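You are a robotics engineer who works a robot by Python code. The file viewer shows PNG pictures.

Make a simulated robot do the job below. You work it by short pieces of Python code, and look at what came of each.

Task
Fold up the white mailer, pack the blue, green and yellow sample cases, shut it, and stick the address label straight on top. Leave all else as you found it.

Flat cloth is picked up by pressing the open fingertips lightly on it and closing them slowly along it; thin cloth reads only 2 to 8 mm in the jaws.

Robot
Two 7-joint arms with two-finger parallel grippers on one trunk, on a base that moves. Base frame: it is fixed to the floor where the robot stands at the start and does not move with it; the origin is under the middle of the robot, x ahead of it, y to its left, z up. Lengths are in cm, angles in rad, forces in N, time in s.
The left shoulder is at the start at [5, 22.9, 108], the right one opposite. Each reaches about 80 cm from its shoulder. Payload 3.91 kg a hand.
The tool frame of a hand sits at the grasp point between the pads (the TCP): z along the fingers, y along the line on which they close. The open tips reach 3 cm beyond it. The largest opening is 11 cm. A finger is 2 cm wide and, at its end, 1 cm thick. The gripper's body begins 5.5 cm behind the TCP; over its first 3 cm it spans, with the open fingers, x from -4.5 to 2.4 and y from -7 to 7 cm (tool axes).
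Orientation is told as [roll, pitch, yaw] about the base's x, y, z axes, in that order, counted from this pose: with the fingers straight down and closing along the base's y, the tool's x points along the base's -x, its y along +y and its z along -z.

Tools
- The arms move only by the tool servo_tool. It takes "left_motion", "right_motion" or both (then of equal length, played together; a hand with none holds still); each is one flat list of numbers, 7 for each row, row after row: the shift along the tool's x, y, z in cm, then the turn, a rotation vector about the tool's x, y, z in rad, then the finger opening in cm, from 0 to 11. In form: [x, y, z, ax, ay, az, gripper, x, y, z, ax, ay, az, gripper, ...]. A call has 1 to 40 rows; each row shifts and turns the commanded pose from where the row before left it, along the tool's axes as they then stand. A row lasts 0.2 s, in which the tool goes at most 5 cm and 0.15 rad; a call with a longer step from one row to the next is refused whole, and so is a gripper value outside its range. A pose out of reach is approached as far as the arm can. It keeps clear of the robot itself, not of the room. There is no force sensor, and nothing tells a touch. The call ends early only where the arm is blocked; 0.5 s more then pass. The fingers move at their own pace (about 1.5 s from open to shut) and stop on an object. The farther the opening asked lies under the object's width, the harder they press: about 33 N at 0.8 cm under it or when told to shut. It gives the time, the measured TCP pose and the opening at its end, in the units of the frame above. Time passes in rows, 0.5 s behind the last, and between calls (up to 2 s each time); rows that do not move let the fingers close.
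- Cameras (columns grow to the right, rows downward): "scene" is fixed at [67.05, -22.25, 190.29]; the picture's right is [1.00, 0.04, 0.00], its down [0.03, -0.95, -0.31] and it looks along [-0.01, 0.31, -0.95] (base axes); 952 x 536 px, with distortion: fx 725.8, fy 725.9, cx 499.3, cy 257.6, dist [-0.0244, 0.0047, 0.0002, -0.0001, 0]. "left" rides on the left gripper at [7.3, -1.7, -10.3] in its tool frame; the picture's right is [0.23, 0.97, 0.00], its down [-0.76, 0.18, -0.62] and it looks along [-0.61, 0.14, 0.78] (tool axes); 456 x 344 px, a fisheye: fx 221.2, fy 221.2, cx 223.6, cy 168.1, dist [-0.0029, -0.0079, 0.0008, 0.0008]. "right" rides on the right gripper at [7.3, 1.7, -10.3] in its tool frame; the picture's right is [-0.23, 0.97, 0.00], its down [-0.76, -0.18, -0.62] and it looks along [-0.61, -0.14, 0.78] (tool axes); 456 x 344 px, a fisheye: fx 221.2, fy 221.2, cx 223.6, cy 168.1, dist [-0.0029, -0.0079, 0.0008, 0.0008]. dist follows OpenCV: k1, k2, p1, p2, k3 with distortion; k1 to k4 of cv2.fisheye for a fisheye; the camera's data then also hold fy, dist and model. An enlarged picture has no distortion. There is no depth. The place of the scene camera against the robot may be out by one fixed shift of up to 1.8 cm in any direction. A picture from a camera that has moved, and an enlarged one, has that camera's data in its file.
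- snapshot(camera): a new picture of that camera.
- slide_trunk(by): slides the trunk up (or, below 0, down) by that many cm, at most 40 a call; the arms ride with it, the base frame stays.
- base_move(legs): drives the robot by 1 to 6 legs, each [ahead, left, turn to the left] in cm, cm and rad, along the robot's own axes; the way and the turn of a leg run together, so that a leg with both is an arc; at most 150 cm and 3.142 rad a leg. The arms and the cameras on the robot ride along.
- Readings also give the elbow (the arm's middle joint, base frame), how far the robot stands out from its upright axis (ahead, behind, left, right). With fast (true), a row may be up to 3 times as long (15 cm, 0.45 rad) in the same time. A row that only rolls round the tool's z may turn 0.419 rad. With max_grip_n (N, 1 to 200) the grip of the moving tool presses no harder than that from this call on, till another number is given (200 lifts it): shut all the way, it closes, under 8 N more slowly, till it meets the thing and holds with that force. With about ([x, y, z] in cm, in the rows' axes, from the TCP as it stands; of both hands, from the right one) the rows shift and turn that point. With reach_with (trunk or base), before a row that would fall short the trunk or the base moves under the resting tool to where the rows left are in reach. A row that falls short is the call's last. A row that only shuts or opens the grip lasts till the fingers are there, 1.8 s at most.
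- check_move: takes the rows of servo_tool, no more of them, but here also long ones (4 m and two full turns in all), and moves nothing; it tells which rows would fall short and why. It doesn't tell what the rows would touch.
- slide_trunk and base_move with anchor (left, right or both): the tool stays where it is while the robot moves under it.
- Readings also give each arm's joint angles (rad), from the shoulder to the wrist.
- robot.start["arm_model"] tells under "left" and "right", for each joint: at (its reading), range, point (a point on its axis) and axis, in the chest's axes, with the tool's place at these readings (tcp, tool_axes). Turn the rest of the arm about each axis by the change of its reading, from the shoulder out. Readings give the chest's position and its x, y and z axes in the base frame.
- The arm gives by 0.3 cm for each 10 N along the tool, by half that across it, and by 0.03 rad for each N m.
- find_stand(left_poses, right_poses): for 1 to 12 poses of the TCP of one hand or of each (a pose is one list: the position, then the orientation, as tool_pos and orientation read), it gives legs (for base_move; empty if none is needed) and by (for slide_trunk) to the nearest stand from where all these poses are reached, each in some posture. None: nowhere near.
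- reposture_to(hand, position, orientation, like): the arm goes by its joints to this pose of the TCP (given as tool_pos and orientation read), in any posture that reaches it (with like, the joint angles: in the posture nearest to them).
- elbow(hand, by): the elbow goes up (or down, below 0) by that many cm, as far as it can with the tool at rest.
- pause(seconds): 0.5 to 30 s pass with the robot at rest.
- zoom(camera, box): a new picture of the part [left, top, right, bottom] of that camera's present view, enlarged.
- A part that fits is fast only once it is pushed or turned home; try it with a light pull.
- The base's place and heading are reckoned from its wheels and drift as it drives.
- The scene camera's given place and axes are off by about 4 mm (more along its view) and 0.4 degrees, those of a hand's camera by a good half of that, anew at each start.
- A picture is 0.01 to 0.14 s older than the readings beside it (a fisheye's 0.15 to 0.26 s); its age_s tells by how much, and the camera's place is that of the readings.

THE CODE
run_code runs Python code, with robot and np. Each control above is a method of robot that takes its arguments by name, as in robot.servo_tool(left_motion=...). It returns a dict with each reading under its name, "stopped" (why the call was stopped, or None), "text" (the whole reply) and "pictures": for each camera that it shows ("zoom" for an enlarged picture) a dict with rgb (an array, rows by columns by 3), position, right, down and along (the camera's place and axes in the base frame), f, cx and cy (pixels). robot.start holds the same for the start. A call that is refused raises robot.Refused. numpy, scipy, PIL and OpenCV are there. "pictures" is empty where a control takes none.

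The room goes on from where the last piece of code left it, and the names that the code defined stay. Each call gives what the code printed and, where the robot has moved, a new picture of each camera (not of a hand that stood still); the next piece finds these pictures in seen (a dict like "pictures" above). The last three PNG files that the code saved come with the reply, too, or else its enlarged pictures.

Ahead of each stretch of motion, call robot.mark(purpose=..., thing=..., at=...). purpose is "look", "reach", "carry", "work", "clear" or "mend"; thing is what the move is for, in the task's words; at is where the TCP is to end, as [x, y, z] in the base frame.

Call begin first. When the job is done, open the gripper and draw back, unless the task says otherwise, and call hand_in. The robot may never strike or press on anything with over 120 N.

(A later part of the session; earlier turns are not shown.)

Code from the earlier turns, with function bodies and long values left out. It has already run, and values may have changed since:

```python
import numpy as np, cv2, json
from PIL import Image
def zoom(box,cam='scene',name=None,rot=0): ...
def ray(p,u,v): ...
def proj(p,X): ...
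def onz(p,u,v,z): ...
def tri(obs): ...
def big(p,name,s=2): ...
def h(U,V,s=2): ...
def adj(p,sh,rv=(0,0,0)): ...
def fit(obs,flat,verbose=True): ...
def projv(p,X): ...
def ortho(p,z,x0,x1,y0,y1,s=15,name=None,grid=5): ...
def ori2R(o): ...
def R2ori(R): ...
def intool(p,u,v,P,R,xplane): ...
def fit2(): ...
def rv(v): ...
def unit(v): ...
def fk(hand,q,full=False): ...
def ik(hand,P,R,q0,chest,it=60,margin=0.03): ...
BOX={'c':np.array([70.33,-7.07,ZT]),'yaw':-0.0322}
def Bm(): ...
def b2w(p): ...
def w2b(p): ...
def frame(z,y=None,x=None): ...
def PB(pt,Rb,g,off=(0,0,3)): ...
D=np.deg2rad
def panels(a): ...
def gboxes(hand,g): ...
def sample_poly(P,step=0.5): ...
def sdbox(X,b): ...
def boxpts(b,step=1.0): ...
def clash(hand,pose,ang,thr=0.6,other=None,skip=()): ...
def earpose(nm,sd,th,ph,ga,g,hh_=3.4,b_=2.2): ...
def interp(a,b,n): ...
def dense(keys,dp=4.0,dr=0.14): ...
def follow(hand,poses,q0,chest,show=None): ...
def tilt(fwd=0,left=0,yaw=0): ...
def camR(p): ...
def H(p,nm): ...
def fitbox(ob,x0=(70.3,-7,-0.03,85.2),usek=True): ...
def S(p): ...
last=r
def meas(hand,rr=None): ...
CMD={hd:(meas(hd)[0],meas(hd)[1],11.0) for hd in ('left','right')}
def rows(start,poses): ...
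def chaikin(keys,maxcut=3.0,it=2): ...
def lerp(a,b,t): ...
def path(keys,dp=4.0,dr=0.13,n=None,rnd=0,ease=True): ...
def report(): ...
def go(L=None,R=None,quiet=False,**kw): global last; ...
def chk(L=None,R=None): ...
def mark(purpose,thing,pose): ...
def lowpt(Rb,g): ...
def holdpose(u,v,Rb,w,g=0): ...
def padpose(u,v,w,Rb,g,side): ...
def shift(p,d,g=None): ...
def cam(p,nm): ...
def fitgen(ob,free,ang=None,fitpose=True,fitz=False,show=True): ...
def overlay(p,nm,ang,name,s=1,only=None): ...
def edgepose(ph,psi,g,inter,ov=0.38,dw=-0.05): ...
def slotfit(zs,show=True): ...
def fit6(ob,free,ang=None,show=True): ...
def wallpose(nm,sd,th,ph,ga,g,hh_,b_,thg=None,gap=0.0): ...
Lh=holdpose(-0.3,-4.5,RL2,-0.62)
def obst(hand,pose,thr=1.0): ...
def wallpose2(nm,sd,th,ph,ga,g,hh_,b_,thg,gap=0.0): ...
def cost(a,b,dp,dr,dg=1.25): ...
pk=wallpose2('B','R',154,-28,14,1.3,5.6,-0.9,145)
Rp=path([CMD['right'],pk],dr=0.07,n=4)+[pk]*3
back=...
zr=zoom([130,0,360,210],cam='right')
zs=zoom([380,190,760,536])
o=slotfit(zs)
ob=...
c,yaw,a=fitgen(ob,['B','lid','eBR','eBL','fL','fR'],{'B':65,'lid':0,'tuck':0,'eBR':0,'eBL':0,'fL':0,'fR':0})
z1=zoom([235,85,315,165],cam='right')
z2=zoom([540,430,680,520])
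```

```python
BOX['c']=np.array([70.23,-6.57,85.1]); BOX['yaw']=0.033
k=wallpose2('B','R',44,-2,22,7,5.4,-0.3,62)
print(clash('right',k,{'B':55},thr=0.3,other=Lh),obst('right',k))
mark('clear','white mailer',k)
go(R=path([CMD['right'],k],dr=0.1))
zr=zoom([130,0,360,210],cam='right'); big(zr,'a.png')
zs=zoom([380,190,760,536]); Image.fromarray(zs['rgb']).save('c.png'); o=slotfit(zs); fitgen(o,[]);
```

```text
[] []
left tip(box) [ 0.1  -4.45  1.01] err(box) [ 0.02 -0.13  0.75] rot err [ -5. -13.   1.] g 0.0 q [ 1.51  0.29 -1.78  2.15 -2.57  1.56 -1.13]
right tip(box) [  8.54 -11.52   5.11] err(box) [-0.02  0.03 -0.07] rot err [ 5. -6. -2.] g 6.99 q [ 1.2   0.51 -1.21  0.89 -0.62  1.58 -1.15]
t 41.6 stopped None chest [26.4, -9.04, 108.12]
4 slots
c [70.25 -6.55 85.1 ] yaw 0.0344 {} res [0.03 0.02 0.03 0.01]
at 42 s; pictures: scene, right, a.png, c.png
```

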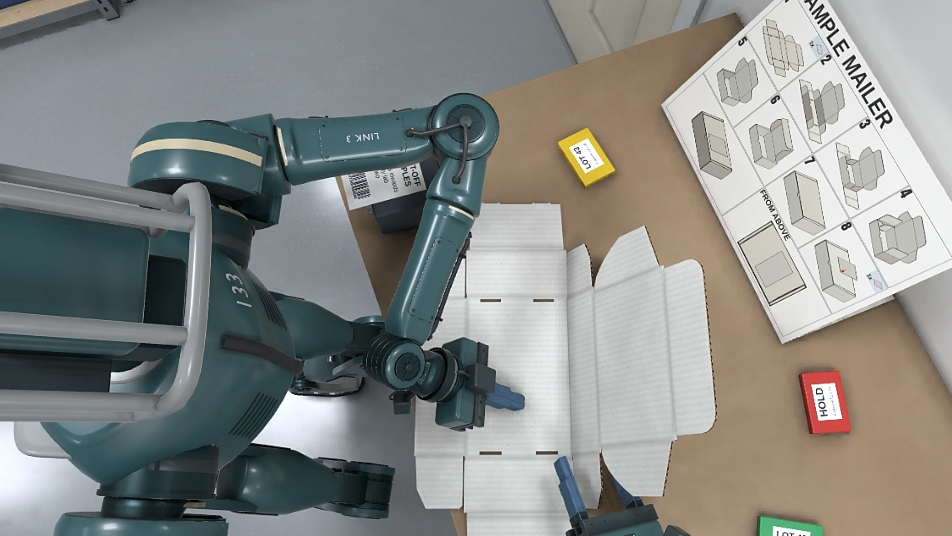

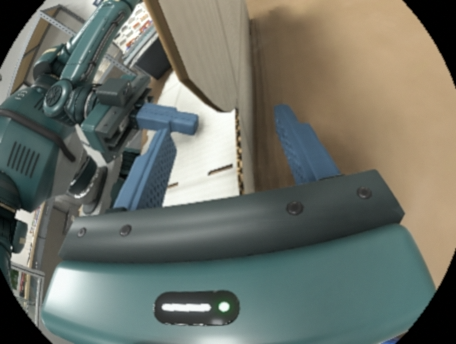

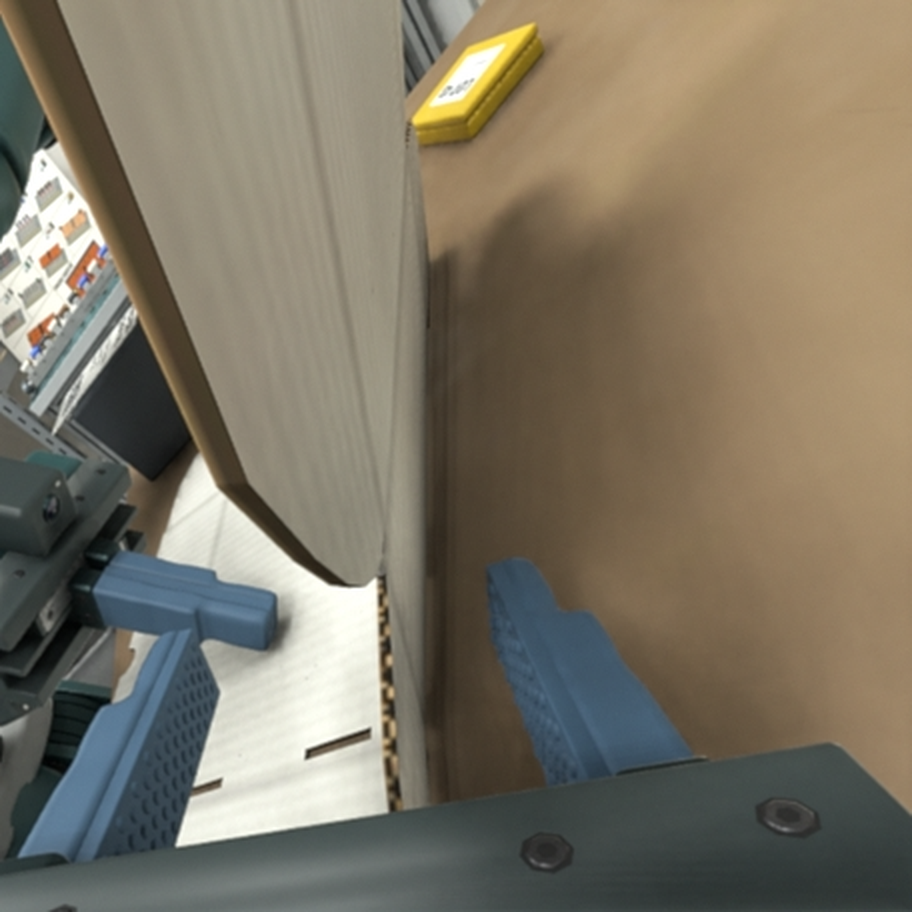

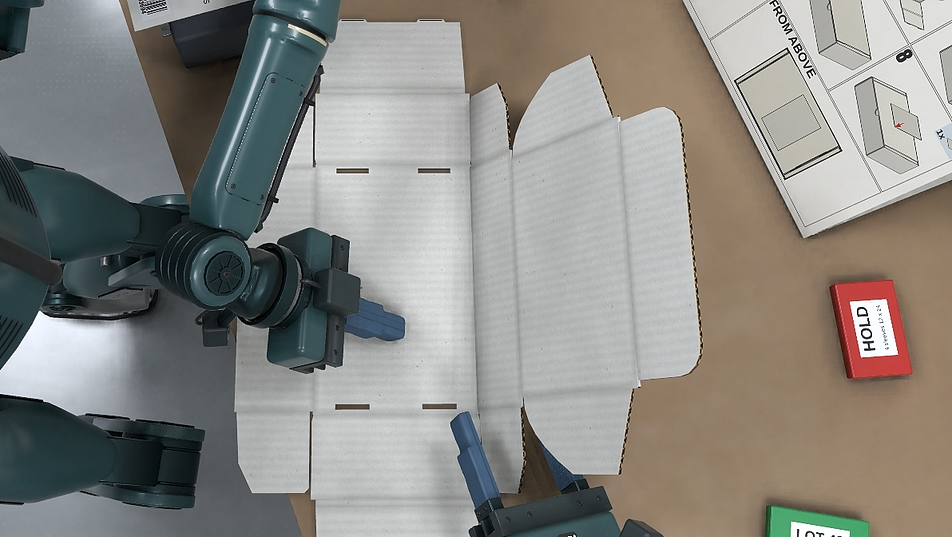

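```python
U_,V_,W_=np.eye(3)
def wallframe(nm,sd,th):
    su=1 if nm=='B' else -1; sv=-1 if sd=='R' else 1; t=D(th)
    hh=su*U_*np.cos(t)+W_*np.sin(t); n=-su*U_*np.sin(t)+W_*np.cos(t)
    return su*7.43*U_+0.1*W_+sv*11.3*V_,hh,sv*V_,n
def sweep(fr,ph,r,ga,hh_,back=0.25,roll=0,xs=1,gmin=0.0,extra=0.0):
    """inner finger's tip pushes a flap at angle ph; the outer finger stays behind the parent panel"""
    O,hh,o,n=fr; p=D(ph); ga=D(ga); c,s=np.cos(p),np.sin(p)
    wid=abs(np.sin(ga))*1.0
    off=0.1+0.45*abs(c)+wid*abs(s)+extra
    oc=r*c+off*s; nc=r*s-off*c; npad=nc-0.45
    g=max(gmin,npad+0.1+back); cen=npad-g/2
    Rb=frame(-(np.cos(ga)*o+np.sin(ga)*hh),x=xs*(hh*np.cos(ga)-o*np.sin(ga)))
    Rb=rv(np.cross(hh,n)*D(roll))@Rb
    side=np.sign(Rb[:,1]@n)
    return PB(O+hh*hh_+o*oc+n*npad,Rb,g,off=(0,side*g/2,3))
def showclash(hand,poses,angs,other,thr=0.4,ign=()):
    for p,a in zip(poses,angs):
        print(a,'g%.1f'%p[2],[c for c in clash(hand,p,a,thr=thr,other=other) if (c[0][:3],c[1]) not in ign],obst(hand,p))
# (phi, wall, r, gamma, h, back, roll, extra)
T=[(0,64,4.6,22,3.8,0.3,14,0.7),(15,66,4.6,22,3.6,0.3,12,0),(45,68,4.6,20,3.5,0.7,10,0),(75,68,4.5,18,3.5,1.0,10,0),(95,68,4.3,16,3.6,1.0,10,0),(120,72,4.0,14,3.7,0.5,7,0),(150,79,3.6,12,3.9,0.1,2,0),(178,82,3.3,11,4.0,0.0,0,0)]
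KS=[sweep(wallframe('B','R',th),ph,r,ga,hh_,bk,ro,extra=ex) for ph,th,r,ga,hh_,bk,ro,ex in T]
showclash('right',KS,[{'B':t[1],'eBR':t[0],'lid':-3} for t in T],Lh)
print(w2b(CMD['right'][0]),w2b(KS[0][0]))
```

```text
{'B': 64, 'eBR': 0, 'lid': -3} g0.0 [('tip-', 'eBR', 0.25), ('root-', 'eBR', -0.15)] [('body', 'blue', 0.67), ('rear', 'blue', 0.98)]
{'B': 66, 'eBR': 15, 'lid': -3} g0.5 [('tip-', 'eBR', -0.15), ('root-', 'eBR', 0.03)] []
{'B': 68, 'eBR': 45, 'lid': -3} g3.1 [('tip-', 'eBR', -0.03)] []
{'B': 68, 'eBR': 75, 'lid': -3} g4.9 [('tip-', 'eBR', 0.05)] []
{'B': 68, 'eBR': 95, 'lid': -3} g5.0 [('tip-', 'eBR', 0.04)] []
{'B': 72, 'eBR': 120, 'lid': -3} g3.9 [('tip+', 'B', 0.3), ('tip+', 'eBR', 0.33), ('tip-', 'eBR', 0.06)] []
{'B': 79, 'eBR': 150, 'lid': -3} g2.1 [('tip+', 'B', 0.05), ('root+', 'B', 0.04), ('tip+', 'eBR', 0.09), ('root+', 'eBR', 0.05), ('tip-', 'eBR', 0.06)] []
{'B': 82, 'eBR': 178, 'lid': -3} g0.3 [('tip+', 'B', -0.0), ('root+', 'B', -0.0), ('tip-', 'B', 0.12), ('root-', 'B', 0.12), ('tip+', 'eBR', 0.01), ('root+', 'eBR', -0.0), ('tip-', 'eBR', 0.0), ('root-', 'eBR', 0.11)] []
[  9.47 -14.3    5.96] [ 10.86 -18.68   3.87]
at 42 s; pictures: none, as the robot has not moved
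```

```python
T[0]=(0,64,4.9,28,3.8,0.3,14,0.9); T[1]=(15,66,4.7,25,3.6,0.3,12,0)
KS=[sweep(wallframe('B','R',th),ph,r,ga,hh_,bk,ro,extra=ex) for ph,th,r,ga,hh_,bk,ro,ex in T]
c0=CMD['right']
a1=(c0[0]-c0[1][:,2]*7.0+np.array([0,0,-0.5]),c0[1],6.0)
a2=(KS[0][0]-KS[0][1][:,2]*3.6,KS[0][1],0.3)
am=lerp(a1,a2,0.5); am=(am[0]-am[1][:,2]*0.8,am[1],2.5)
pre=path([c0,a1,am,a2,KS[0]],dp=3.0,rnd=0.8)
for p in pre: print(w2b(p[0]+3*p[1][:,2]),'g%.1f'%p[2],clash('right',p,{'B':64,'lid':-3},thr=0.35,other=Lh),obst('right',p,0.8))
def arc(fr_fun,T,step=14):
    T=np.array(T,float); out=[]
    for a,b in zip(T[:-1],T[1:]):
        n=max(1,int(np.ceil(abs(b[0]-a[0])/step)))
        for t in np.linspace(0,1,n+1)[1:]: out.append(fr_fun(*(a+(b-a)*t)))
    return out
fBR=lambda ph,th,r,ga,hh_,bk,ro,ex: sweep(wallframe('B','R',th),ph,r,ga,hh_,bk,ro,extra=ex)
fold=arc(fBR,T)
Tb=[T[-1],(150,74,3.7,12,3.9,0.4,6,0),(110,66,4.3,16,3.8,1.0,12,0),(70,64,5.0,22,3.8,1.2,14,0.5)]
unf=arc(fBR,Tb,22)
def limit(start,poses,dp=4.9,dr=0.148):
    return dense([start]+list(poses),dp,dr)
Rp=limit(c0,pre+fold+[fold[-1]]*2+unf); print(len(Rp)); chk(R=Rp)
```

```text
[  9.08 -13.15   5.51] g6.8 [] []
[  9.97 -15.81   6.06] g6.3 [] []
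[ 10.68 -17.98   6.32] g5.4 [] []
[ 10.88 -18.67   6.09] g4.2 [] []
[ 11.   -19.1    5.76] g3.0 [] []
[ 11.09 -19.35   5.27] g1.9 [] []
[ 11.11 -19.17   4.46] g0.7 [] []
[ 10.93 -17.33   3.27] g0.1 [] []
[ 10.8  -16.2    2.68] g0.0 [('root-', 'eBR', 0.03)] []
34
right 34 every row is in reach
at 42 s; pictures: scene
```

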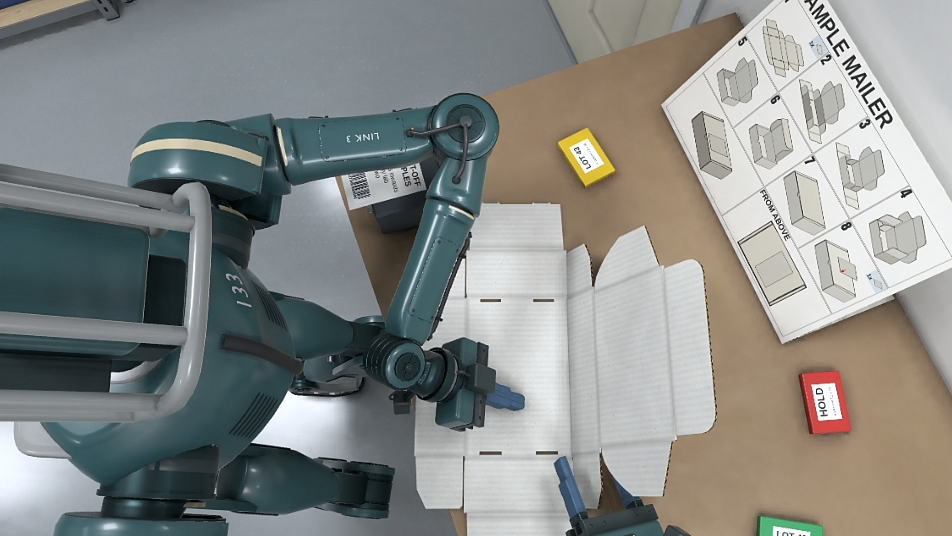

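```python
a1=(a1[0],a1[1],3.6); am=(am[0],am[1],0.8); a2=(a2[0],a2[1],0.0)
pre=path([c0,a1,am,a2,KS[0]],dp=2.6,rnd=0.8)
print([ (round(p[2],1),clash('right',p,{'B':64,'lid':-3},thr=0.2,other=Lh)) for p in pre])
Rp=limit(c0,pre+fold+[fold[-1]])
mark('work','white mailer',Rp[-1])
go(R=Rp)
zr=zoom([130,0,360,210],cam='right'); big(zr,'a.png')
zs=zoom([440,330,720,536]); Image.fromarray(zs['rgb']).save('c.png')
```

```text
[(np.float64(6.3), []), (np.float64(5.2), []), (np.float64(4.0), []), (np.float64(2.9), []), (np.float64(1.8), []), (np.float64(0.7), []), (np.float64(0.1), []), (np.float64(0.0), []), (np.float64(0.0), [('root-', 'eBR', 0.03)])]
left tip(box) [ 0.14 -4.41  1.01] err(box) [ 0.05 -0.11  0.75] rot err [ -1. -16.   5.] g 0.0 q [ 1.51  0.29 -1.77  2.15 -2.56  1.57 -1.13]
right tip(box) [ 7.76 -8.27  4.13] err(box) [-0.14 -0.25  0.06] rot err [-1.  3.  6.] g 0.63 q [ 1.02  0.68 -1.13  1.32 -0.61  1.09 -1.37]
t 47.3 stopped None chest [26.36, -9.0, 107.71]
at 47 s; pictures: scene, right, a.png, c.png
```

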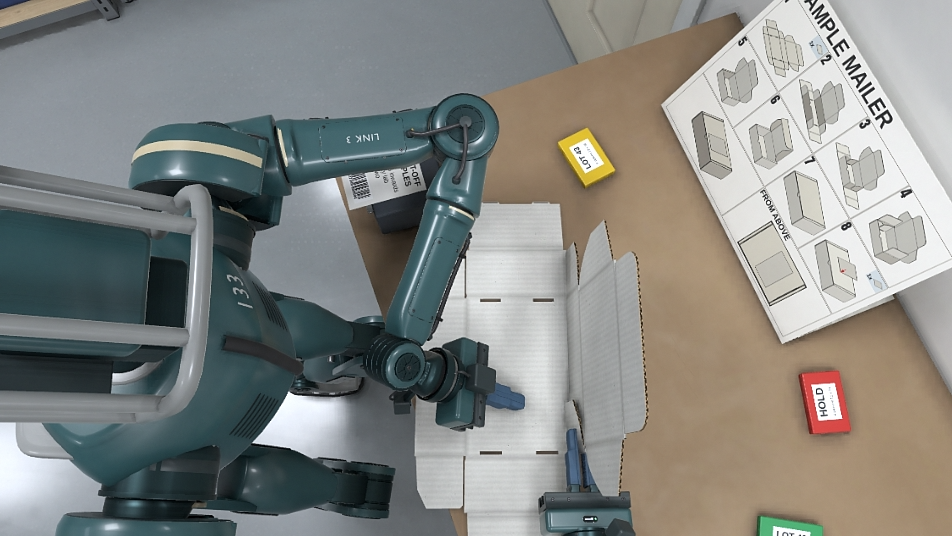

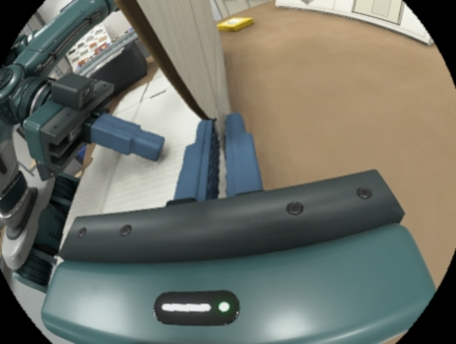

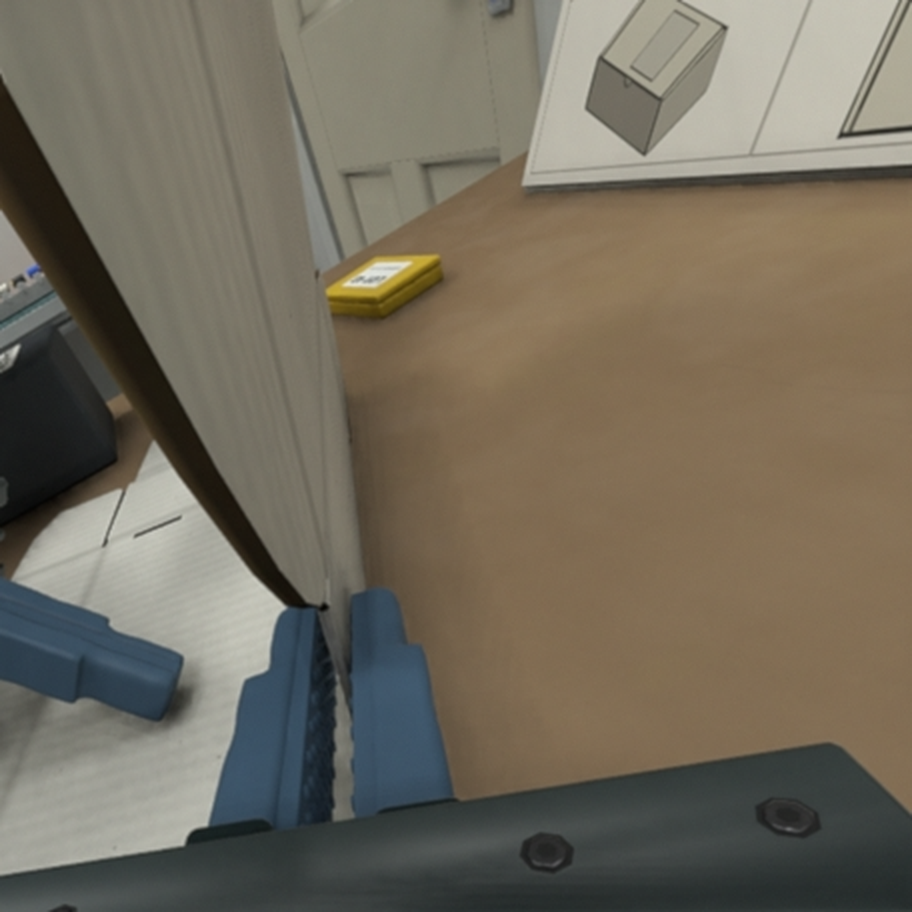

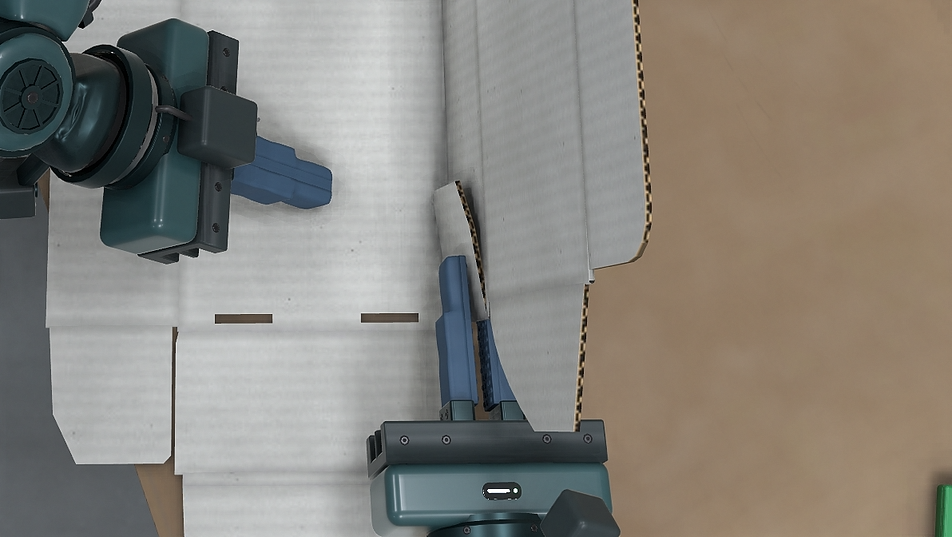

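```python
def fingerpts(g):
    prof=[(0,3),(0.3,3),(0.6,3),(0.8,2.9),(0.9,2.7)]+[(0.9,z) for z in np.arange(2.6,0.3,-0.15)]+[(1.38,z) for z in np.arange(0,-4.2,-0.15)]+[(0,z) for z in np.arange(2.85,-4.2,-0.15)]
    return np.array([(x,s*(g/2+y),z) for s in (1,-1) for y,z in prof for x in (-1,-0.5,0,0.5,1)])
def touch(pose,poly,nrm,gap=0.0,sel=None):
    """shift pose along nrm (box frame; pointing from the panel to the finger) so that the fingers just touch the panel"""
    P,R,g=pose; F_=fingerpts(g)
    if sel: F_=F_[F_[:,1]*sel>0] if g>0 else F_
    X=((F_@R.T+P)-BOX['c'])@Bm(); e1=unit(poly[1]-poly[0]); e2=np.cross(nrm,e1)
    q=np.stack([(X-poly[0])@e1,(X-poly[0])@e2],1); pp=np.stack([(poly-poly[0])@e1,(poly-poly[0])@e2],1).astype(np.float32)
    ins=np.array([cv2.pointPolygonTest(pp,(float(a),float(b)),False)>=0 for a,b in q])
    d=((X-poly[0])@nrm)[ins].min()
    return (P+Bm()@nrm*(0.09+gap-d),R,g)
RL3=tilt(0,30); Lh3=holdpose(1.5,2.5,RL3,-0.7)
def frontpush(th,fw,lf,v,hh_):
    O,hh,o,n=wallframe('F','R',th); Rb=tilt(fw,lf,-90)
    p=PB(O+V_*(v+11.3)+hh*hh_,Rb,0)
    return touch(p,panels({'F':th})['F'],-n)
def frontedge(th,fw,lf,v,d,out=0.0):
    O,hh,o,n=wallframe('F','R',th); Rb=tilt(fw,lf,-90); s=np.sign(Rb[0,1])
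    return PB(O+V_*(v+11.3)+hh*(7.08+out)-n*0.09,Rb,0,off=(0,s*0.9,3-d))
E=[(0,24,-38,-9.9,2.0,0.45),(0,24,-38,-9.9,2.0,0.05),(8,24,-38,-9.9,1.9,0.08),(18,24,-38,-9.9,1.8,0.05),(30,24,-38,-9.9,1.7,0),(45,24,-38,-9.9,1.7,0),(60,24,-38,-9.9,1.7,0)]
KE=[frontedge(*e) for e in E]
Tp=[(75,24,-38,-8.9,5.8),(100,27,-38,-8.7,5.9),(130,32,-38,-8.6,6.0),(155,35,-36,-8.6,6.0),(176,36,-34,-8.6,6.0)]
KP=[frontpush(*t) for t in Tp]
B0={'B':64,'lid':-3,'eBR':78}
showclash('right',KE+KP,[dict(B0,F=e[0]) for e in E+Tp],Lh3)
for th in (120,140,160,176): print(th,clash('left',Lh3,dict(B0,F=th),skip=('base',)))
for k in KE+KP: print(w2b(k[0]+3*k[1][:,2]))
```

```text
{'B': 64, 'lid': -3, 'eBR': 78, 'F': 0} g0.0 [('tip+', 'F', 0.18), ('root+', 'F', 0.05), ('root+', 'eFR', 0.24)] []
{'B': 64, 'lid': -3, 'eBR': 78, 'F': 0} g0.0 [('tip+', 'F', -0.16), ('root+', 'F', -0.02), ('tip+', 'eFR', 0.31), ('root+', 'eFR', 0.01)] []
{'B': 64, 'lid': -3, 'eBR': 78, 'F': 8} g0.0 [('tip+', 'F', -0.16), ('root+', 'F', 0.01), ('tip+', 'eFR', 0.34), ('root+', 'eFR', 0.11)] []
{'B': 64, 'lid': -3, 'eBR': 78, 'F': 18} g0.0 [('tip+', 'F', -0.17), ('root+', 'F', 0.09), ('tip+', 'eFR', 0.31), ('root+', 'eFR', 0.23)] []
{'B': 64, 'lid': -3, 'eBR': 78, 'F': 30} g0.0 [('tip+', 'F', -0.16), ('root+', 'F', 0.16), ('tip+', 'eFR', 0.27), ('root+', 'eFR', 0.33)] []
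{'B': 64, 'lid': -3, 'eBR': 78, 'F': 45} g0.0 [('tip+', 'F', -0.17), ('root+', 'F', 0.18), ('tip+', 'eFR', 0.25), ('root+', 'eFR', 0.38)] []
{'B': 64, 'lid': -3, 'eBR': 78, 'F': 60} g0.0 [('tip+', 'F', -0.18), ('root+', 'F', 0.2), ('tip+', 'eFR', 0.24)] []
{'B': 64, 'lid': -3, 'eBR': 78, 'F': 75} g0.0 [('tip+', 'F', -0.08), ('tip+', 'eFR', 0.36)] []
{'B': 64, 'lid': -3, 'eBR': 78, 'F': 100} g0.0 [('tip+', 'F', -0.1)] []
{'B': 64, 'lid': -3, 'eBR': 78, 'F': 130} g0.0 [('tip+', 'F', -0.05), ('tip-', 'F', 0.24)] []
{'B': 64, 'lid': -3, 'eBR': 78, 'F': 155} g0.0 [('tip+', 'F', 0.1), ('tip-', 'F', -0.02)] []
{'B': 64, 'lid': -3, 'eBR': 78, 'F': 176} g0.0 [('tip-', 'base', 0.25), ('tip+', 'F', 0.31), ('tip-', 'F', -0.07)] []
120 [('tip+', 'table', -0.67), ('tip-', 'table', -0.2)]
140 [('tip+', 'table', -0.67), ('tip-', 'table', -0.2)]
160 [('tip+', 'table', -0.67), ('tip-', 'table', -0.2)]
176 [('tip+', 'table', -0.67), ('tip-', 'table', -0.2)]
[-15.14  -8.64  -1.78]
[-14.74  -8.64  -1.78]
[-14.75  -8.7   -0.7 ]
[-14.49  -8.76   0.58]
[-13.89  -8.81   2.  ]
[-12.78  -8.81   3.48]
[-11.33  -8.81   4.62]
[-9.88 -8.9   5.45]
[-7.33 -8.7   6.07]
[-4.18 -8.6   5.2 ]
[-2.27 -8.6   3.24]
[-1.51 -8.6   1.38]
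at 47 s; pictures: none, as the robot has not moved
```

```python
E=[(0,24,-38,-9.7,1.6,0.7),(0,24,-38,-9.7,1.6,0.1),(8,24,-38,-9.7,1.6,0.1),(18,24,-38,-9.7,1.6,0.05),(30,24,-38,-9.7,1.6,0),(45,24,-38,-9.7,1.6,0),(60,24,-38,-9.7,1.6,0)]
KE=[frontedge(*e) for e in E]
u0=unf[-1]
t1=PB((0,-18,8),tilt(15,-55,-90),2.0)
t2=shift(KE[0],(-2.5,-2,6)); t3=shift(KE[0],(-1.0,0,0.8))
tr=path([u0,shift(u0,(-0.5,-2.0,1.0),4.0),t1,t2,t3,KE[0]],rnd=2.5,dp=4.2)
Rp=limit(CMD['right'],unf+tr)
Lw=[CMD['left']]*len(unf)
Lp=Lw+path([CMD['left'],shift(CMD['left'],(0,0.5,1.8)),shift(Lh3,(0,0,2.2)),Lh3],dp=2.5,rnd=0.8,n=len(Rp)-len(Lw))
print(len(Rp),len(Lp))
for i in range(len(unf),len(Rp)): print(w2b(Rp[i][0]+3*Rp[i][1][:,2]),clash('right',Rp[i],B0,thr=0.3,other=Lp[i]),obst('right',Rp[i]),clash('left',Lp[i],B0,skip=('base',),thr=0.3)[:1])
Rf=limit(KE[0],KE[1:]+path([KE[-1]]+KP,dp=1.6,ease=False))
chk(Lp,Rp+Rf)
```

```text
18 18
[  7.83 -15.21   5.26] [] [] []
[  5.82 -16.41   6.16] [] [] []
[  3.71 -17.02   6.82] [] [] []
[  1.35 -17.35   7.34] [] [] []
[ -1.82 -16.99   7.43] [] [] []
[ -5.25 -15.84   6.96] [] [] []
[ -8.6  -14.47   6.3 ] [] [] []
[-11.96 -13.11   5.66] [] [] []
[-15.24 -11.69   4.83] [] [] []
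[-17.43  -9.99   2.7 ] [] [] []
[-16.56  -8.9   -0.19] [] [] [('tip+', 'table', 0.11)]
[-15.52  -8.67  -1.48] [] [] [('tip+', 'table', -0.67)]
left 18 every row is in reach
right 32 right hand would fall short: row 14, 15, 16 (row 14: joint 4 at its end (1 is at the shoulder); short by 0.5 cm and 0.0 rad; another posture of the arm reaches the last pose; with reach_with the robot looks for a place from which the rows are in reach)
at 47 s; pictures: scene
```

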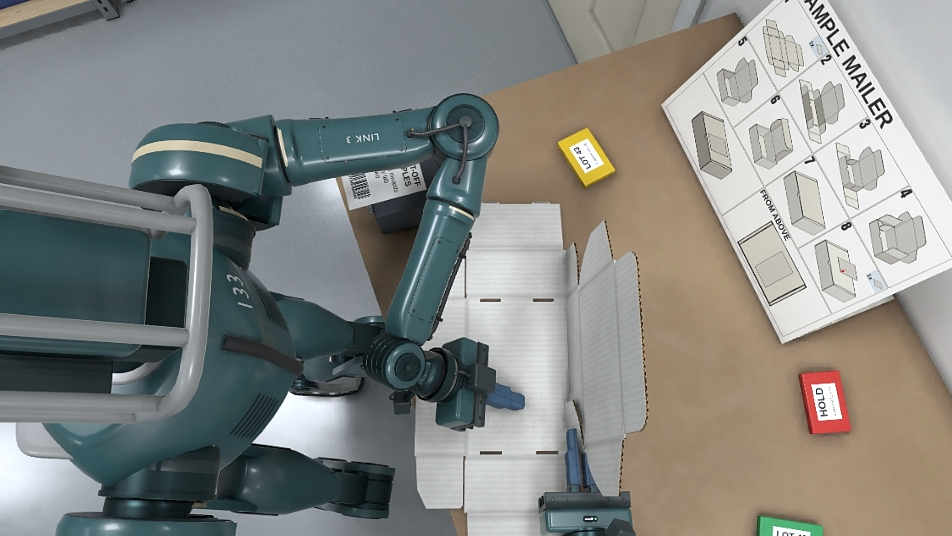

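```python
E=[(0,17,-38,-9.7,1.6,0.6),(0,17,-38,-9.7,1.6,0.1),(8,17,-38,-9.7,1.6,0.08),(18,17,-38,-9.7,1.6,0.03),(30,18,-38,-9.7,1.6,0),(45,21,-38,-9.7,1.6,0),(60,24,-38,-9.7,1.6,0)]
KE=[frontedge(*e) for e in E]
t1=PB((0,-18,8),tilt(8,-55,-90),2.0)
t2=PB((-16.3,-11,4),tilt(6,-40,-90),0); t3=PB((-16.6,-9.2,-0.6),tilt(12,-38,-90),0)
tr=path([u0,shift(u0,(-0.5,-2.0,1.0),4.0),t1,t2,t3,KE[0]],rnd=2.0,dp=3.8)
Rp=limit(CMD['right'],unf+tr)
Lp=Lw+path([CMD['left'],shift(CMD['left'],(0,0.5,1.8)),shift(Lh3,(0,0,2.2)),Lh3],dp=2.5,rnd=0.8,n=len(Rp)-len(Lw))
print([clash('right',Rp[i],B0,thr=0.25,other=Lp[i]) for i in range(len(unf),len(Rp))])
Rf=limit(KE[0],KE[1:]+path([KE[-1]]+KP,dp=1.6,ease=False))
chk(Lp,Rp+Rf)
```

```text
[[], [], [], [], [], [], [], [], [], [], []]
left 17 every row is in reach
right 31 right hand would fall short: row 15, 16, 17 (row 15: joint 4 at its end (1 is at the shoulder); short by 2.0 cm and 0.035 rad; another posture of the arm reaches the last pose; with reach_with the robot looks for a place from which the rows are in reach)
at 47 s; pictures: scene
```

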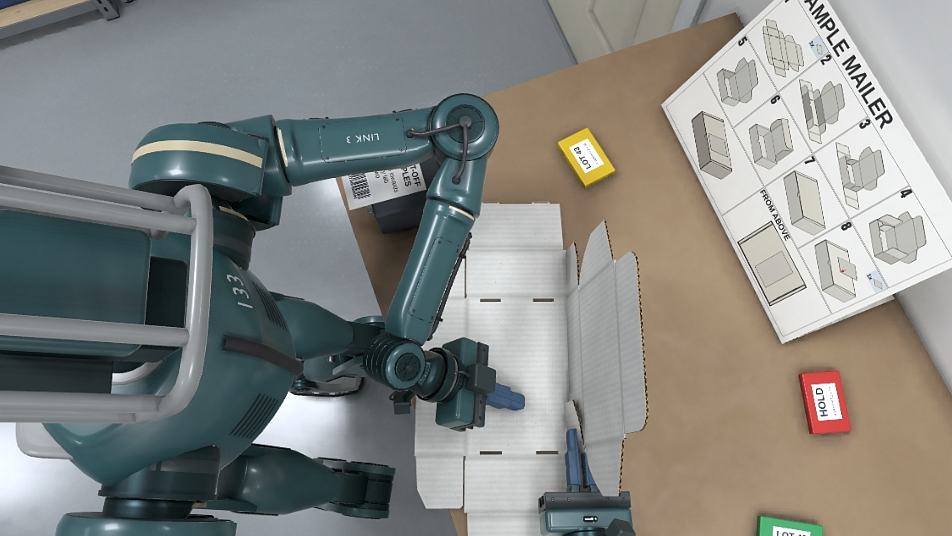

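```python
def chestnow():
    return (np.array(last['chest position']),float(np.arctan2(last['chest axes'][0][1],last['chest axes'][0][0])))
print(last['chest axes'],chestnow())
qs=follow('right',Rp+Rf,last['right_joint angles'],chestnow())
sh=chestnow()[0]+[5,-22.9,0]
for i,(p,q) in enumerate(zip(Rp+Rf,qs)):
    wr=p[0]-19*p[1][:,2]; print(i+1,q,wr,round(np.linalg.norm(wr-sh),1))
```

```text
[[1.0, -0.0057, 0.0014], [0.0057, 1.0, 0.0005], [-0.0014, -0.0004, 1.0]] (array([ 26.36,  -9.  , 107.71]), -0.005699938270203356)
1 [ 1.03  0.68 -1.14  1.32 -0.62  1.09 -1.35  0.  ] [ 79.77 -35.93  93.51] 50.6
2 [ 1.04  0.68 -1.15  1.31 -0.62  1.1  -1.33  0.  ] [ 79.86 -36.18  93.77] 50.6
3 [ 1.07  0.7  -1.16  1.31 -0.63  1.12 -1.29  0.  ] [ 80.05 -36.78  94.7 ] 50.6
4 [ 1.1   0.71 -1.18  1.3  -0.64  1.16 -1.26  0.  ] [ 80.44 -37.71  95.63] 50.9
5 [ 1.13  0.74 -1.19  1.29 -0.67  1.2  -1.24  0.  ] [ 80.67 -39.02  96.86] 51.0
6 [ 1.17  0.75 -1.21  1.26 -0.69  1.26 -1.24  0.  ] [ 81.22 -40.67  97.84] 51.6
7 [ 1.17  0.79 -1.21  1.27 -0.68  1.27 -1.24  0.  ] [ 80.84 -41.91  98.53] 51.3
8 [ 1.19  0.92 -1.21  1.47 -0.74  1.2  -1.21  0.  ] [ 77.47 -42.72 101.08] 47.8
9 [ 1.21  1.04 -1.21  1.67 -0.82  1.11 -1.17  0.  ] [ 73.58 -42.69 103.47] 43.8
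10 [ 1.23  1.15 -1.23  1.88 -0.92  1.03 -1.1   0.  ] [ 69.09 -41.84 105.33] 39.1
11 [ 1.24  1.21 -1.25  2.05 -1.02  0.97 -0.98  0.  ] [ 65.33 -39.99 105.82] 35.0
12 [ 1.26  1.24 -1.28  2.2  -1.14  0.93 -0.84  0.  ] [ 61.94 -37.91 105.89] 31.2
13 [ 1.27  1.26 -1.31  2.33 -1.27  0.91 -0.67  0.  ] [ 58.55 -35.8  105.92] 27.5
14 [ 1.28  1.25 -1.34  2.46 -1.43  0.91 -0.49  0.  ] [ 55.16 -33.6  105.76] 23.9
15 [ 1.25  1.2  -1.4   2.48 -1.68  0.9  -0.28  0.2 ] [ 52.12 -31.29 104.23] 21.1
16 [ 1.16  1.14 -1.47  2.48 -1.99  0.89 -0.13  0.26] [ 50.68 -29.69 101.48] 20.4
17 [ 1.11  1.11 -1.47  2.48 -2.13  0.9  -0.07  0.26] [ 50.2  -29.08 100.53] 20.4
18 [ 1.11  1.1  -1.46  2.48 -2.12  0.9  -0.09  0.22] [ 50.7  -29.07 100.53] 20.8
19 [ 1.13  1.11 -1.43  2.48 -2.07  0.92 -0.09  0.24] [ 50.78 -29.06 101.52] 20.6
20 [ 1.15  1.1  -1.39  2.48 -2.01  0.94 -0.1   0.24] [ 51.09 -29.05 102.73] 20.5
21 [ 1.19  1.1  -1.36  2.48 -1.97  0.97 -0.1   0.23] [ 51.42 -28.99 104.01] 20.6
22 [ 1.22  1.08 -1.33  2.48 -1.96  0.99 -0.08  0.22] [ 51.69 -28.83 105.27] 20.7
23 [ 1.25  1.06 -1.31  2.48 -1.97  1.01 -0.07  0.18] [ 52.3  -28.63 106.16] 21.3
24 [ 1.27  1.05 -1.29  2.48 -1.92  1.01 -0.11  0.07] [ 53.62 -28.79 106.82] 22.5
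25 [ 1.28  1.03 -1.29  2.48 -1.92  1.02 -0.12  0.  ] [ 54.63 -28.57 107.09] 23.5
26 [ 1.29  1.01 -1.29  2.44 -1.95  1.02 -0.13  0.  ] [ 55.56 -28.29 107.14] 24.5
27 [ 1.27  0.99 -1.3   2.42 -2.01  1.   -0.14  0.  ] [ 56.33 -28.02 106.48] 25.3
28 [ 1.26  0.97 -1.31  2.39 -2.07  1.   -0.14  0.  ] [ 57.07 -27.72 105.74] 26.1
29 [ 1.23  0.95 -1.33  2.36 -2.15  1.   -0.13  0.  ] [ 57.49 -27.2  104.61] 26.7
30 [ 1.21  0.93 -1.35  2.34 -2.23  1.01 -0.11  0.  ] [ 57.83 -26.67 103.41] 27.3
31 [ 1.18  0.9  -1.37  2.32 -2.31  1.02 -0.1   0.  ] [ 58.01 -26.12 102.11] 27.8
at 47 s; pictures: none, as the robot has not moved
```

```python
ch=(chestnow()[0]+[0,0,11],chestnow()[1])
qs=follow('right',Rp+Rf,last['right_joint angles'],ch); print(qs[:,7].max(),qs[:,:7].min(0),qs[:,:7].max(0))
qs=follow('left',Lp,last['left_joint angles'],ch); print(qs[:,7].max(),qs[:,:7].min(0),qs[:,:7].max(0))
```

```text
0.00016774228857383328 [ 0.62  0.55 -1.52  1.04 -2.58  0.71 -1.61] [ 1.01  1.21 -1.12  2.44 -0.62  1.27 -0.19]
0.00028144250704057605 [ 1.31  0.13 -2.19  1.71 -2.77  0.8  -2.16] [ 1.58  0.68 -1.7   2.05 -1.5   1.4  -0.79]
at 47 s; pictures: none, as the robot has not moved
```

```python
t1=PB((-4,-17,7.5),tilt(8,-48,-90),0.5)
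tr=path([u0,shift(u0,(-0.5,-2.0,1.0),4.0),t1],rnd=1.5,dp=3.0,n=9)
Rp=limit(CMD['right'],unf+tr)
Lw=[CMD['left']]*(len(unf)+1)
Lp=Lw+path([CMD['left'],shift(CMD['left'],(0,0.5,1.8)),shift(Lh3,(0,0,2.2)),Lh3],dp=2.5,rnd=0.8,n=len(Rp)-len(Lw))
mark('reach','white mailer',t1)
go(Lp,Rp)
last=robot.slide_trunk(by=11,anchor='both'); report()
zs=zoom([380,190,760,536]); Image.fromarray(zs['rgb']).save('c.png'); o=slotfit(zs); fitgen(o,[]);
```

```text
left tip(box) [1.78 2.65 0.55] err(box) [0.27 0.15 0.84] rot err [-3. -5.  1.] g 0.0 q [ 1.42  0.73 -1.49  1.82 -1.44  1.11 -2.07]
right tip(box) [ -3.94 -16.97   7.64] err(box) [0.05 0.03 0.14] rot err [-0. -5. -1.] g 0.59 q [ 1.26  1.22 -1.24  2.06 -1.08  1.01 -0.93]
t 51.1 stopped None chest [26.43, -9.08, 107.96]
left tip(box) [1.79 2.63 0.53] err(box) [0.28 0.14 0.82] rot err [-3. -5.  1.] g 0.0 q [ 1.25  0.69 -1.6   1.72 -1.56  0.92 -2.17]
right tip(box) [ -3.86 -16.98   7.46] err(box) [ 0.13  0.02 -0.05] rot err [ 2. -5. -2.] g 0.59 q [ 1.07  1.18 -1.37  1.99 -1.16  0.81 -1.13]
t 53.3 stopped None chest [26.41, -9.16, 118.88]
2 slots
c [70.8  -6.23 85.1 ] yaw -0.0119 {} res [0.36 0.35]
at 53 s; pictures: scene, right, left, c.png
```

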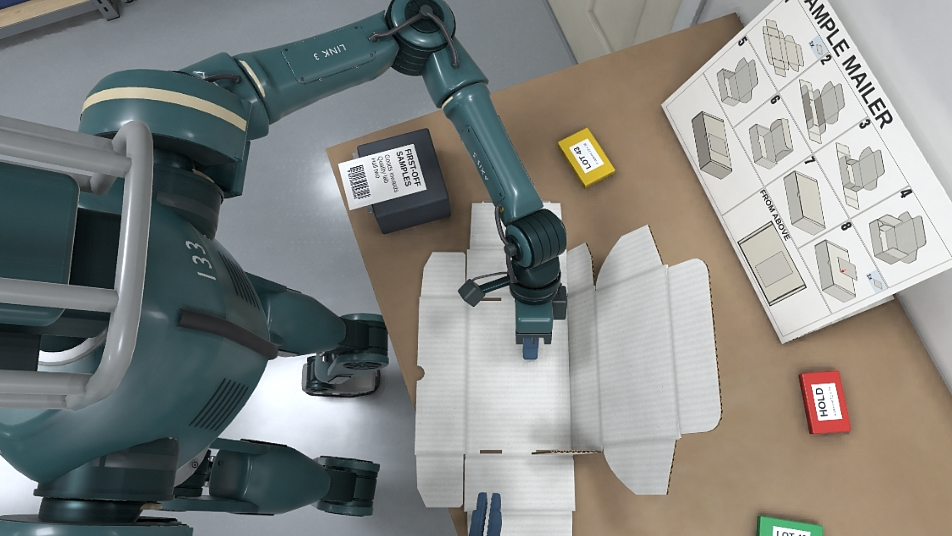

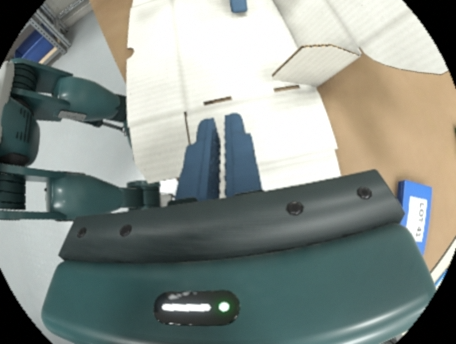

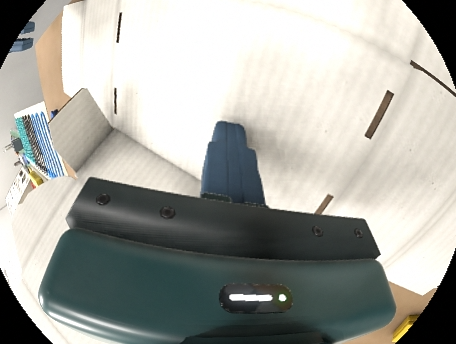

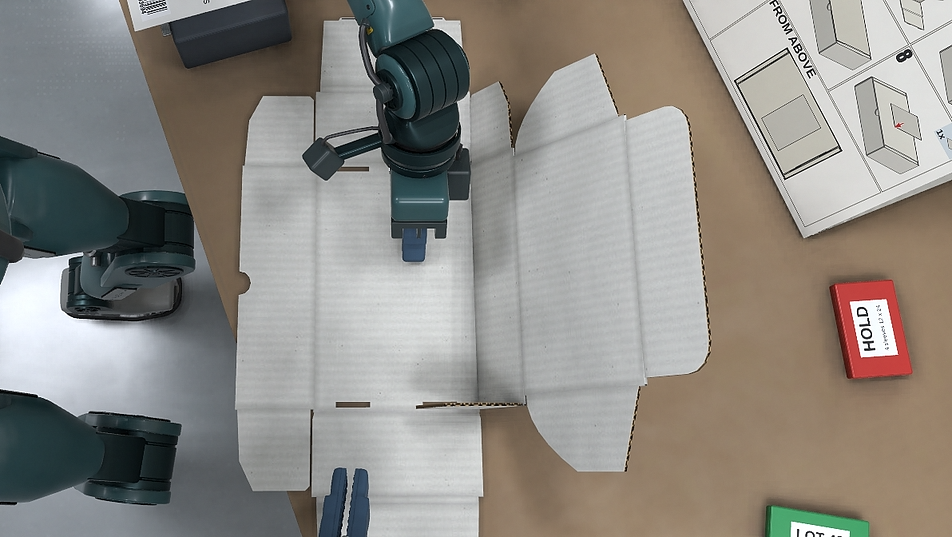

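```python
zr=zoom([150,0,380,150],cam='right'); big(zr,'a.png')
ob=[('scene',zs,(353,404.5),(-3.94,-10.98)),('scene',zs,(369,169),(-2.38,10.98)),('scene',zs,(263,96),(-12.75,18.3)),('scene',zs,(252,490),(-12.75,-18.3)),('scene',zs,(484,497),(7.56,-18.82)),('scene',zs,(324,20),(-6.85,26.39)),
('scene',zs,(626,116),('lid',2)),('scene',zs,(646,385),('lid',3)),('scene',zs,(526,404),('B',3)),('scene',zs,(417,407),('eBR',2))]
c,yaw,a=fitgen(ob,['B','lid','eBR'],{'B':65,'lid':0,'eBR':90})
BOX['c']=c; BOX['yaw']=yaw; B0=dict(a)
KE=[frontedge(*e) for e in E]; KP=[frontpush(*t) for t in Tp]
t2=PB((-16.3,-11,4),tilt(6,-40,-90),0); t3=PB((-16.6,-9.2,-0.6),tilt(12,-38,-90),0)
tr=path([CMD['right'],t2,t3,KE[0]],rnd=2.0,dp=3.8)
Rf=limit(KE[0],KE[1:]+path([KE[-1]]+KP,dp=1.6,ease=False))
print([clash('right',p,B0,thr=0.25,other=CMD['left']) for p in tr])
showclash('right',KE+KP,[dict(B0,F=e[0]) for e in E+Tp],CMD['left'],ign=[('tip','F'),('roo','F')])
chk(R=tr+Rf)
```

```text
c [70.33 -6.41 85.1 ] yaw 0.0323 {'B': 61.6, 'lid': -1.5, 'eBR': 89.6} res [0.05 0.03 0.07 0.06 0.11 0.04 0.13 0.04 0.08 0.02]
[[], [], [], [], [], [], []]
{'B': 61.6, 'lid': -1.5, 'eBR': 89.6, 'F': 0} g0.0 [] []
{'B': 61.6, 'lid': -1.5, 'eBR': 89.6, 'F': 0} g0.0 [('tip+', 'eFR', 0.39), ('root+', 'eFR', 0.25)] []
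{'B': 61.6, 'lid': -1.5, 'eBR': 89.6, 'F': 8} g0.0 [('tip+', 'eFR', 0.38), ('root+', 'eFR', 0.29)] []
{'B': 61.6, 'lid': -1.5, 'eBR': 89.6, 'F': 18} g0.0 [('tip+', 'eFR', 0.35), ('root+', 'eFR', 0.32)] []
{'B': 61.6, 'lid': -1.5, 'eBR': 89.6, 'F': 30} g0.0 [('tip+', 'eFR', 0.35), ('root+', 'eFR', 0.36)] []
{'B': 61.6, 'lid': -1.5, 'eBR': 89.6, 'F': 45} g0.0 [('tip+', 'eFR', 0.37)] []
{'B': 61.6, 'lid': -1.5, 'eBR': 89.6, 'F': 60} g0.0 [('tip+', 'eFR', 0.38)] []
{'B': 61.6, 'lid': -1.5, 'eBR': 89.6, 'F': 75} g0.0 [('tip+', 'eFR', 0.36)] []
{'B': 61.6, 'lid': -1.5, 'eBR': 89.6, 'F': 100} g0.0 [] []
{'B': 61.6, 'lid': -1.5, 'eBR': 89.6, 'F': 130} g0.0 [] []
{'B': 61.6, 'lid': -1.5, 'eBR': 89.6, 'F': 155} g0.0 [] []
{'B': 61.6, 'lid': -1.5, 'eBR': 89.6, 'F': 176} g0.0 [('tip-', 'base', 0.25)] []
right 21 every row is in reach
at 53 s; pictures: scene, a.png
```

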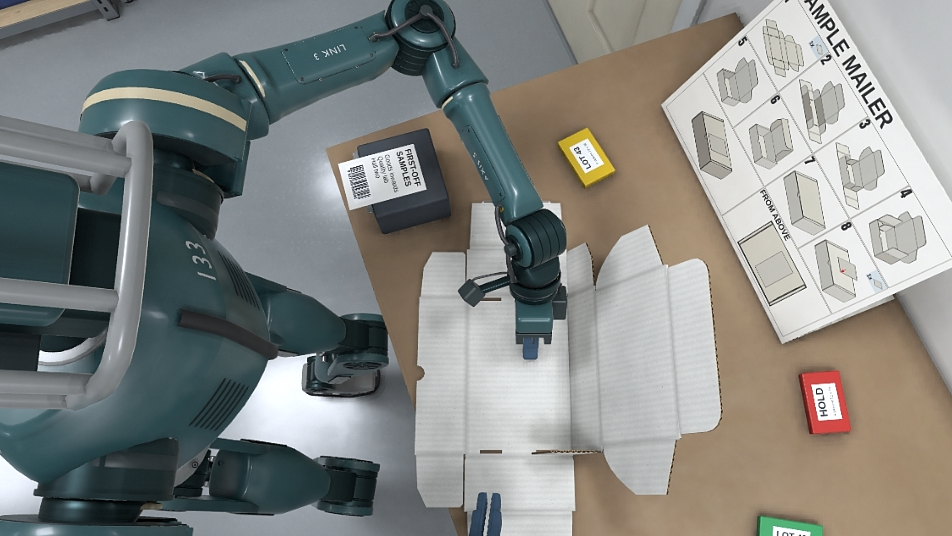

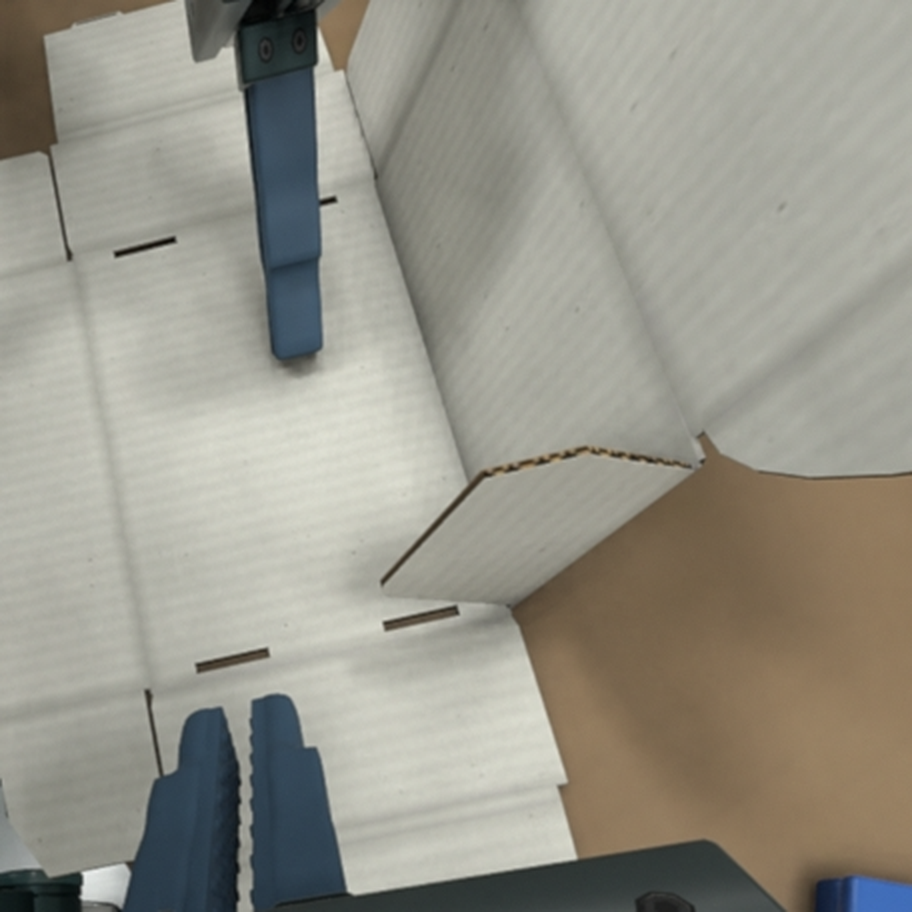

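```python
mark('reach','white mailer',KE[0]); 
Rf1=limit(KE[0],KE[1:]+path([KE[-1]]+KP[:2],dp=1.5,ease=False))
mark('work','white mailer',Rf1[-1])
go(R=tr+Rf1)
zs=zoom([380,190,760,536]); Image.fromarray(zs['rgb']).save('c.png')
zl=zoom([0,0,230,200],cam='left'); big(zl,'a.png')
```

```text
left tip(box) [2.01 2.38 0.51] err(box) [0.56 0.05 0.8 ] rot err [ -8. -14.   8.] g 0.0 q [ 1.25  0.69 -1.6   1.71 -1.57  0.91 -2.16]
right tip(box) [-7.62 -8.7   6.  ] err(box) [-0.29 -0.   -0.07] rot err [-1.  7. -1.] g 0.04 q [ 1.01  1.   -1.45  2.36 -2.33  0.83 -0.14]
t 56.9 stopped None chest [26.48, -9.05, 119.15]
at 57 s; pictures: scene, right, left, c.png, a.png
```

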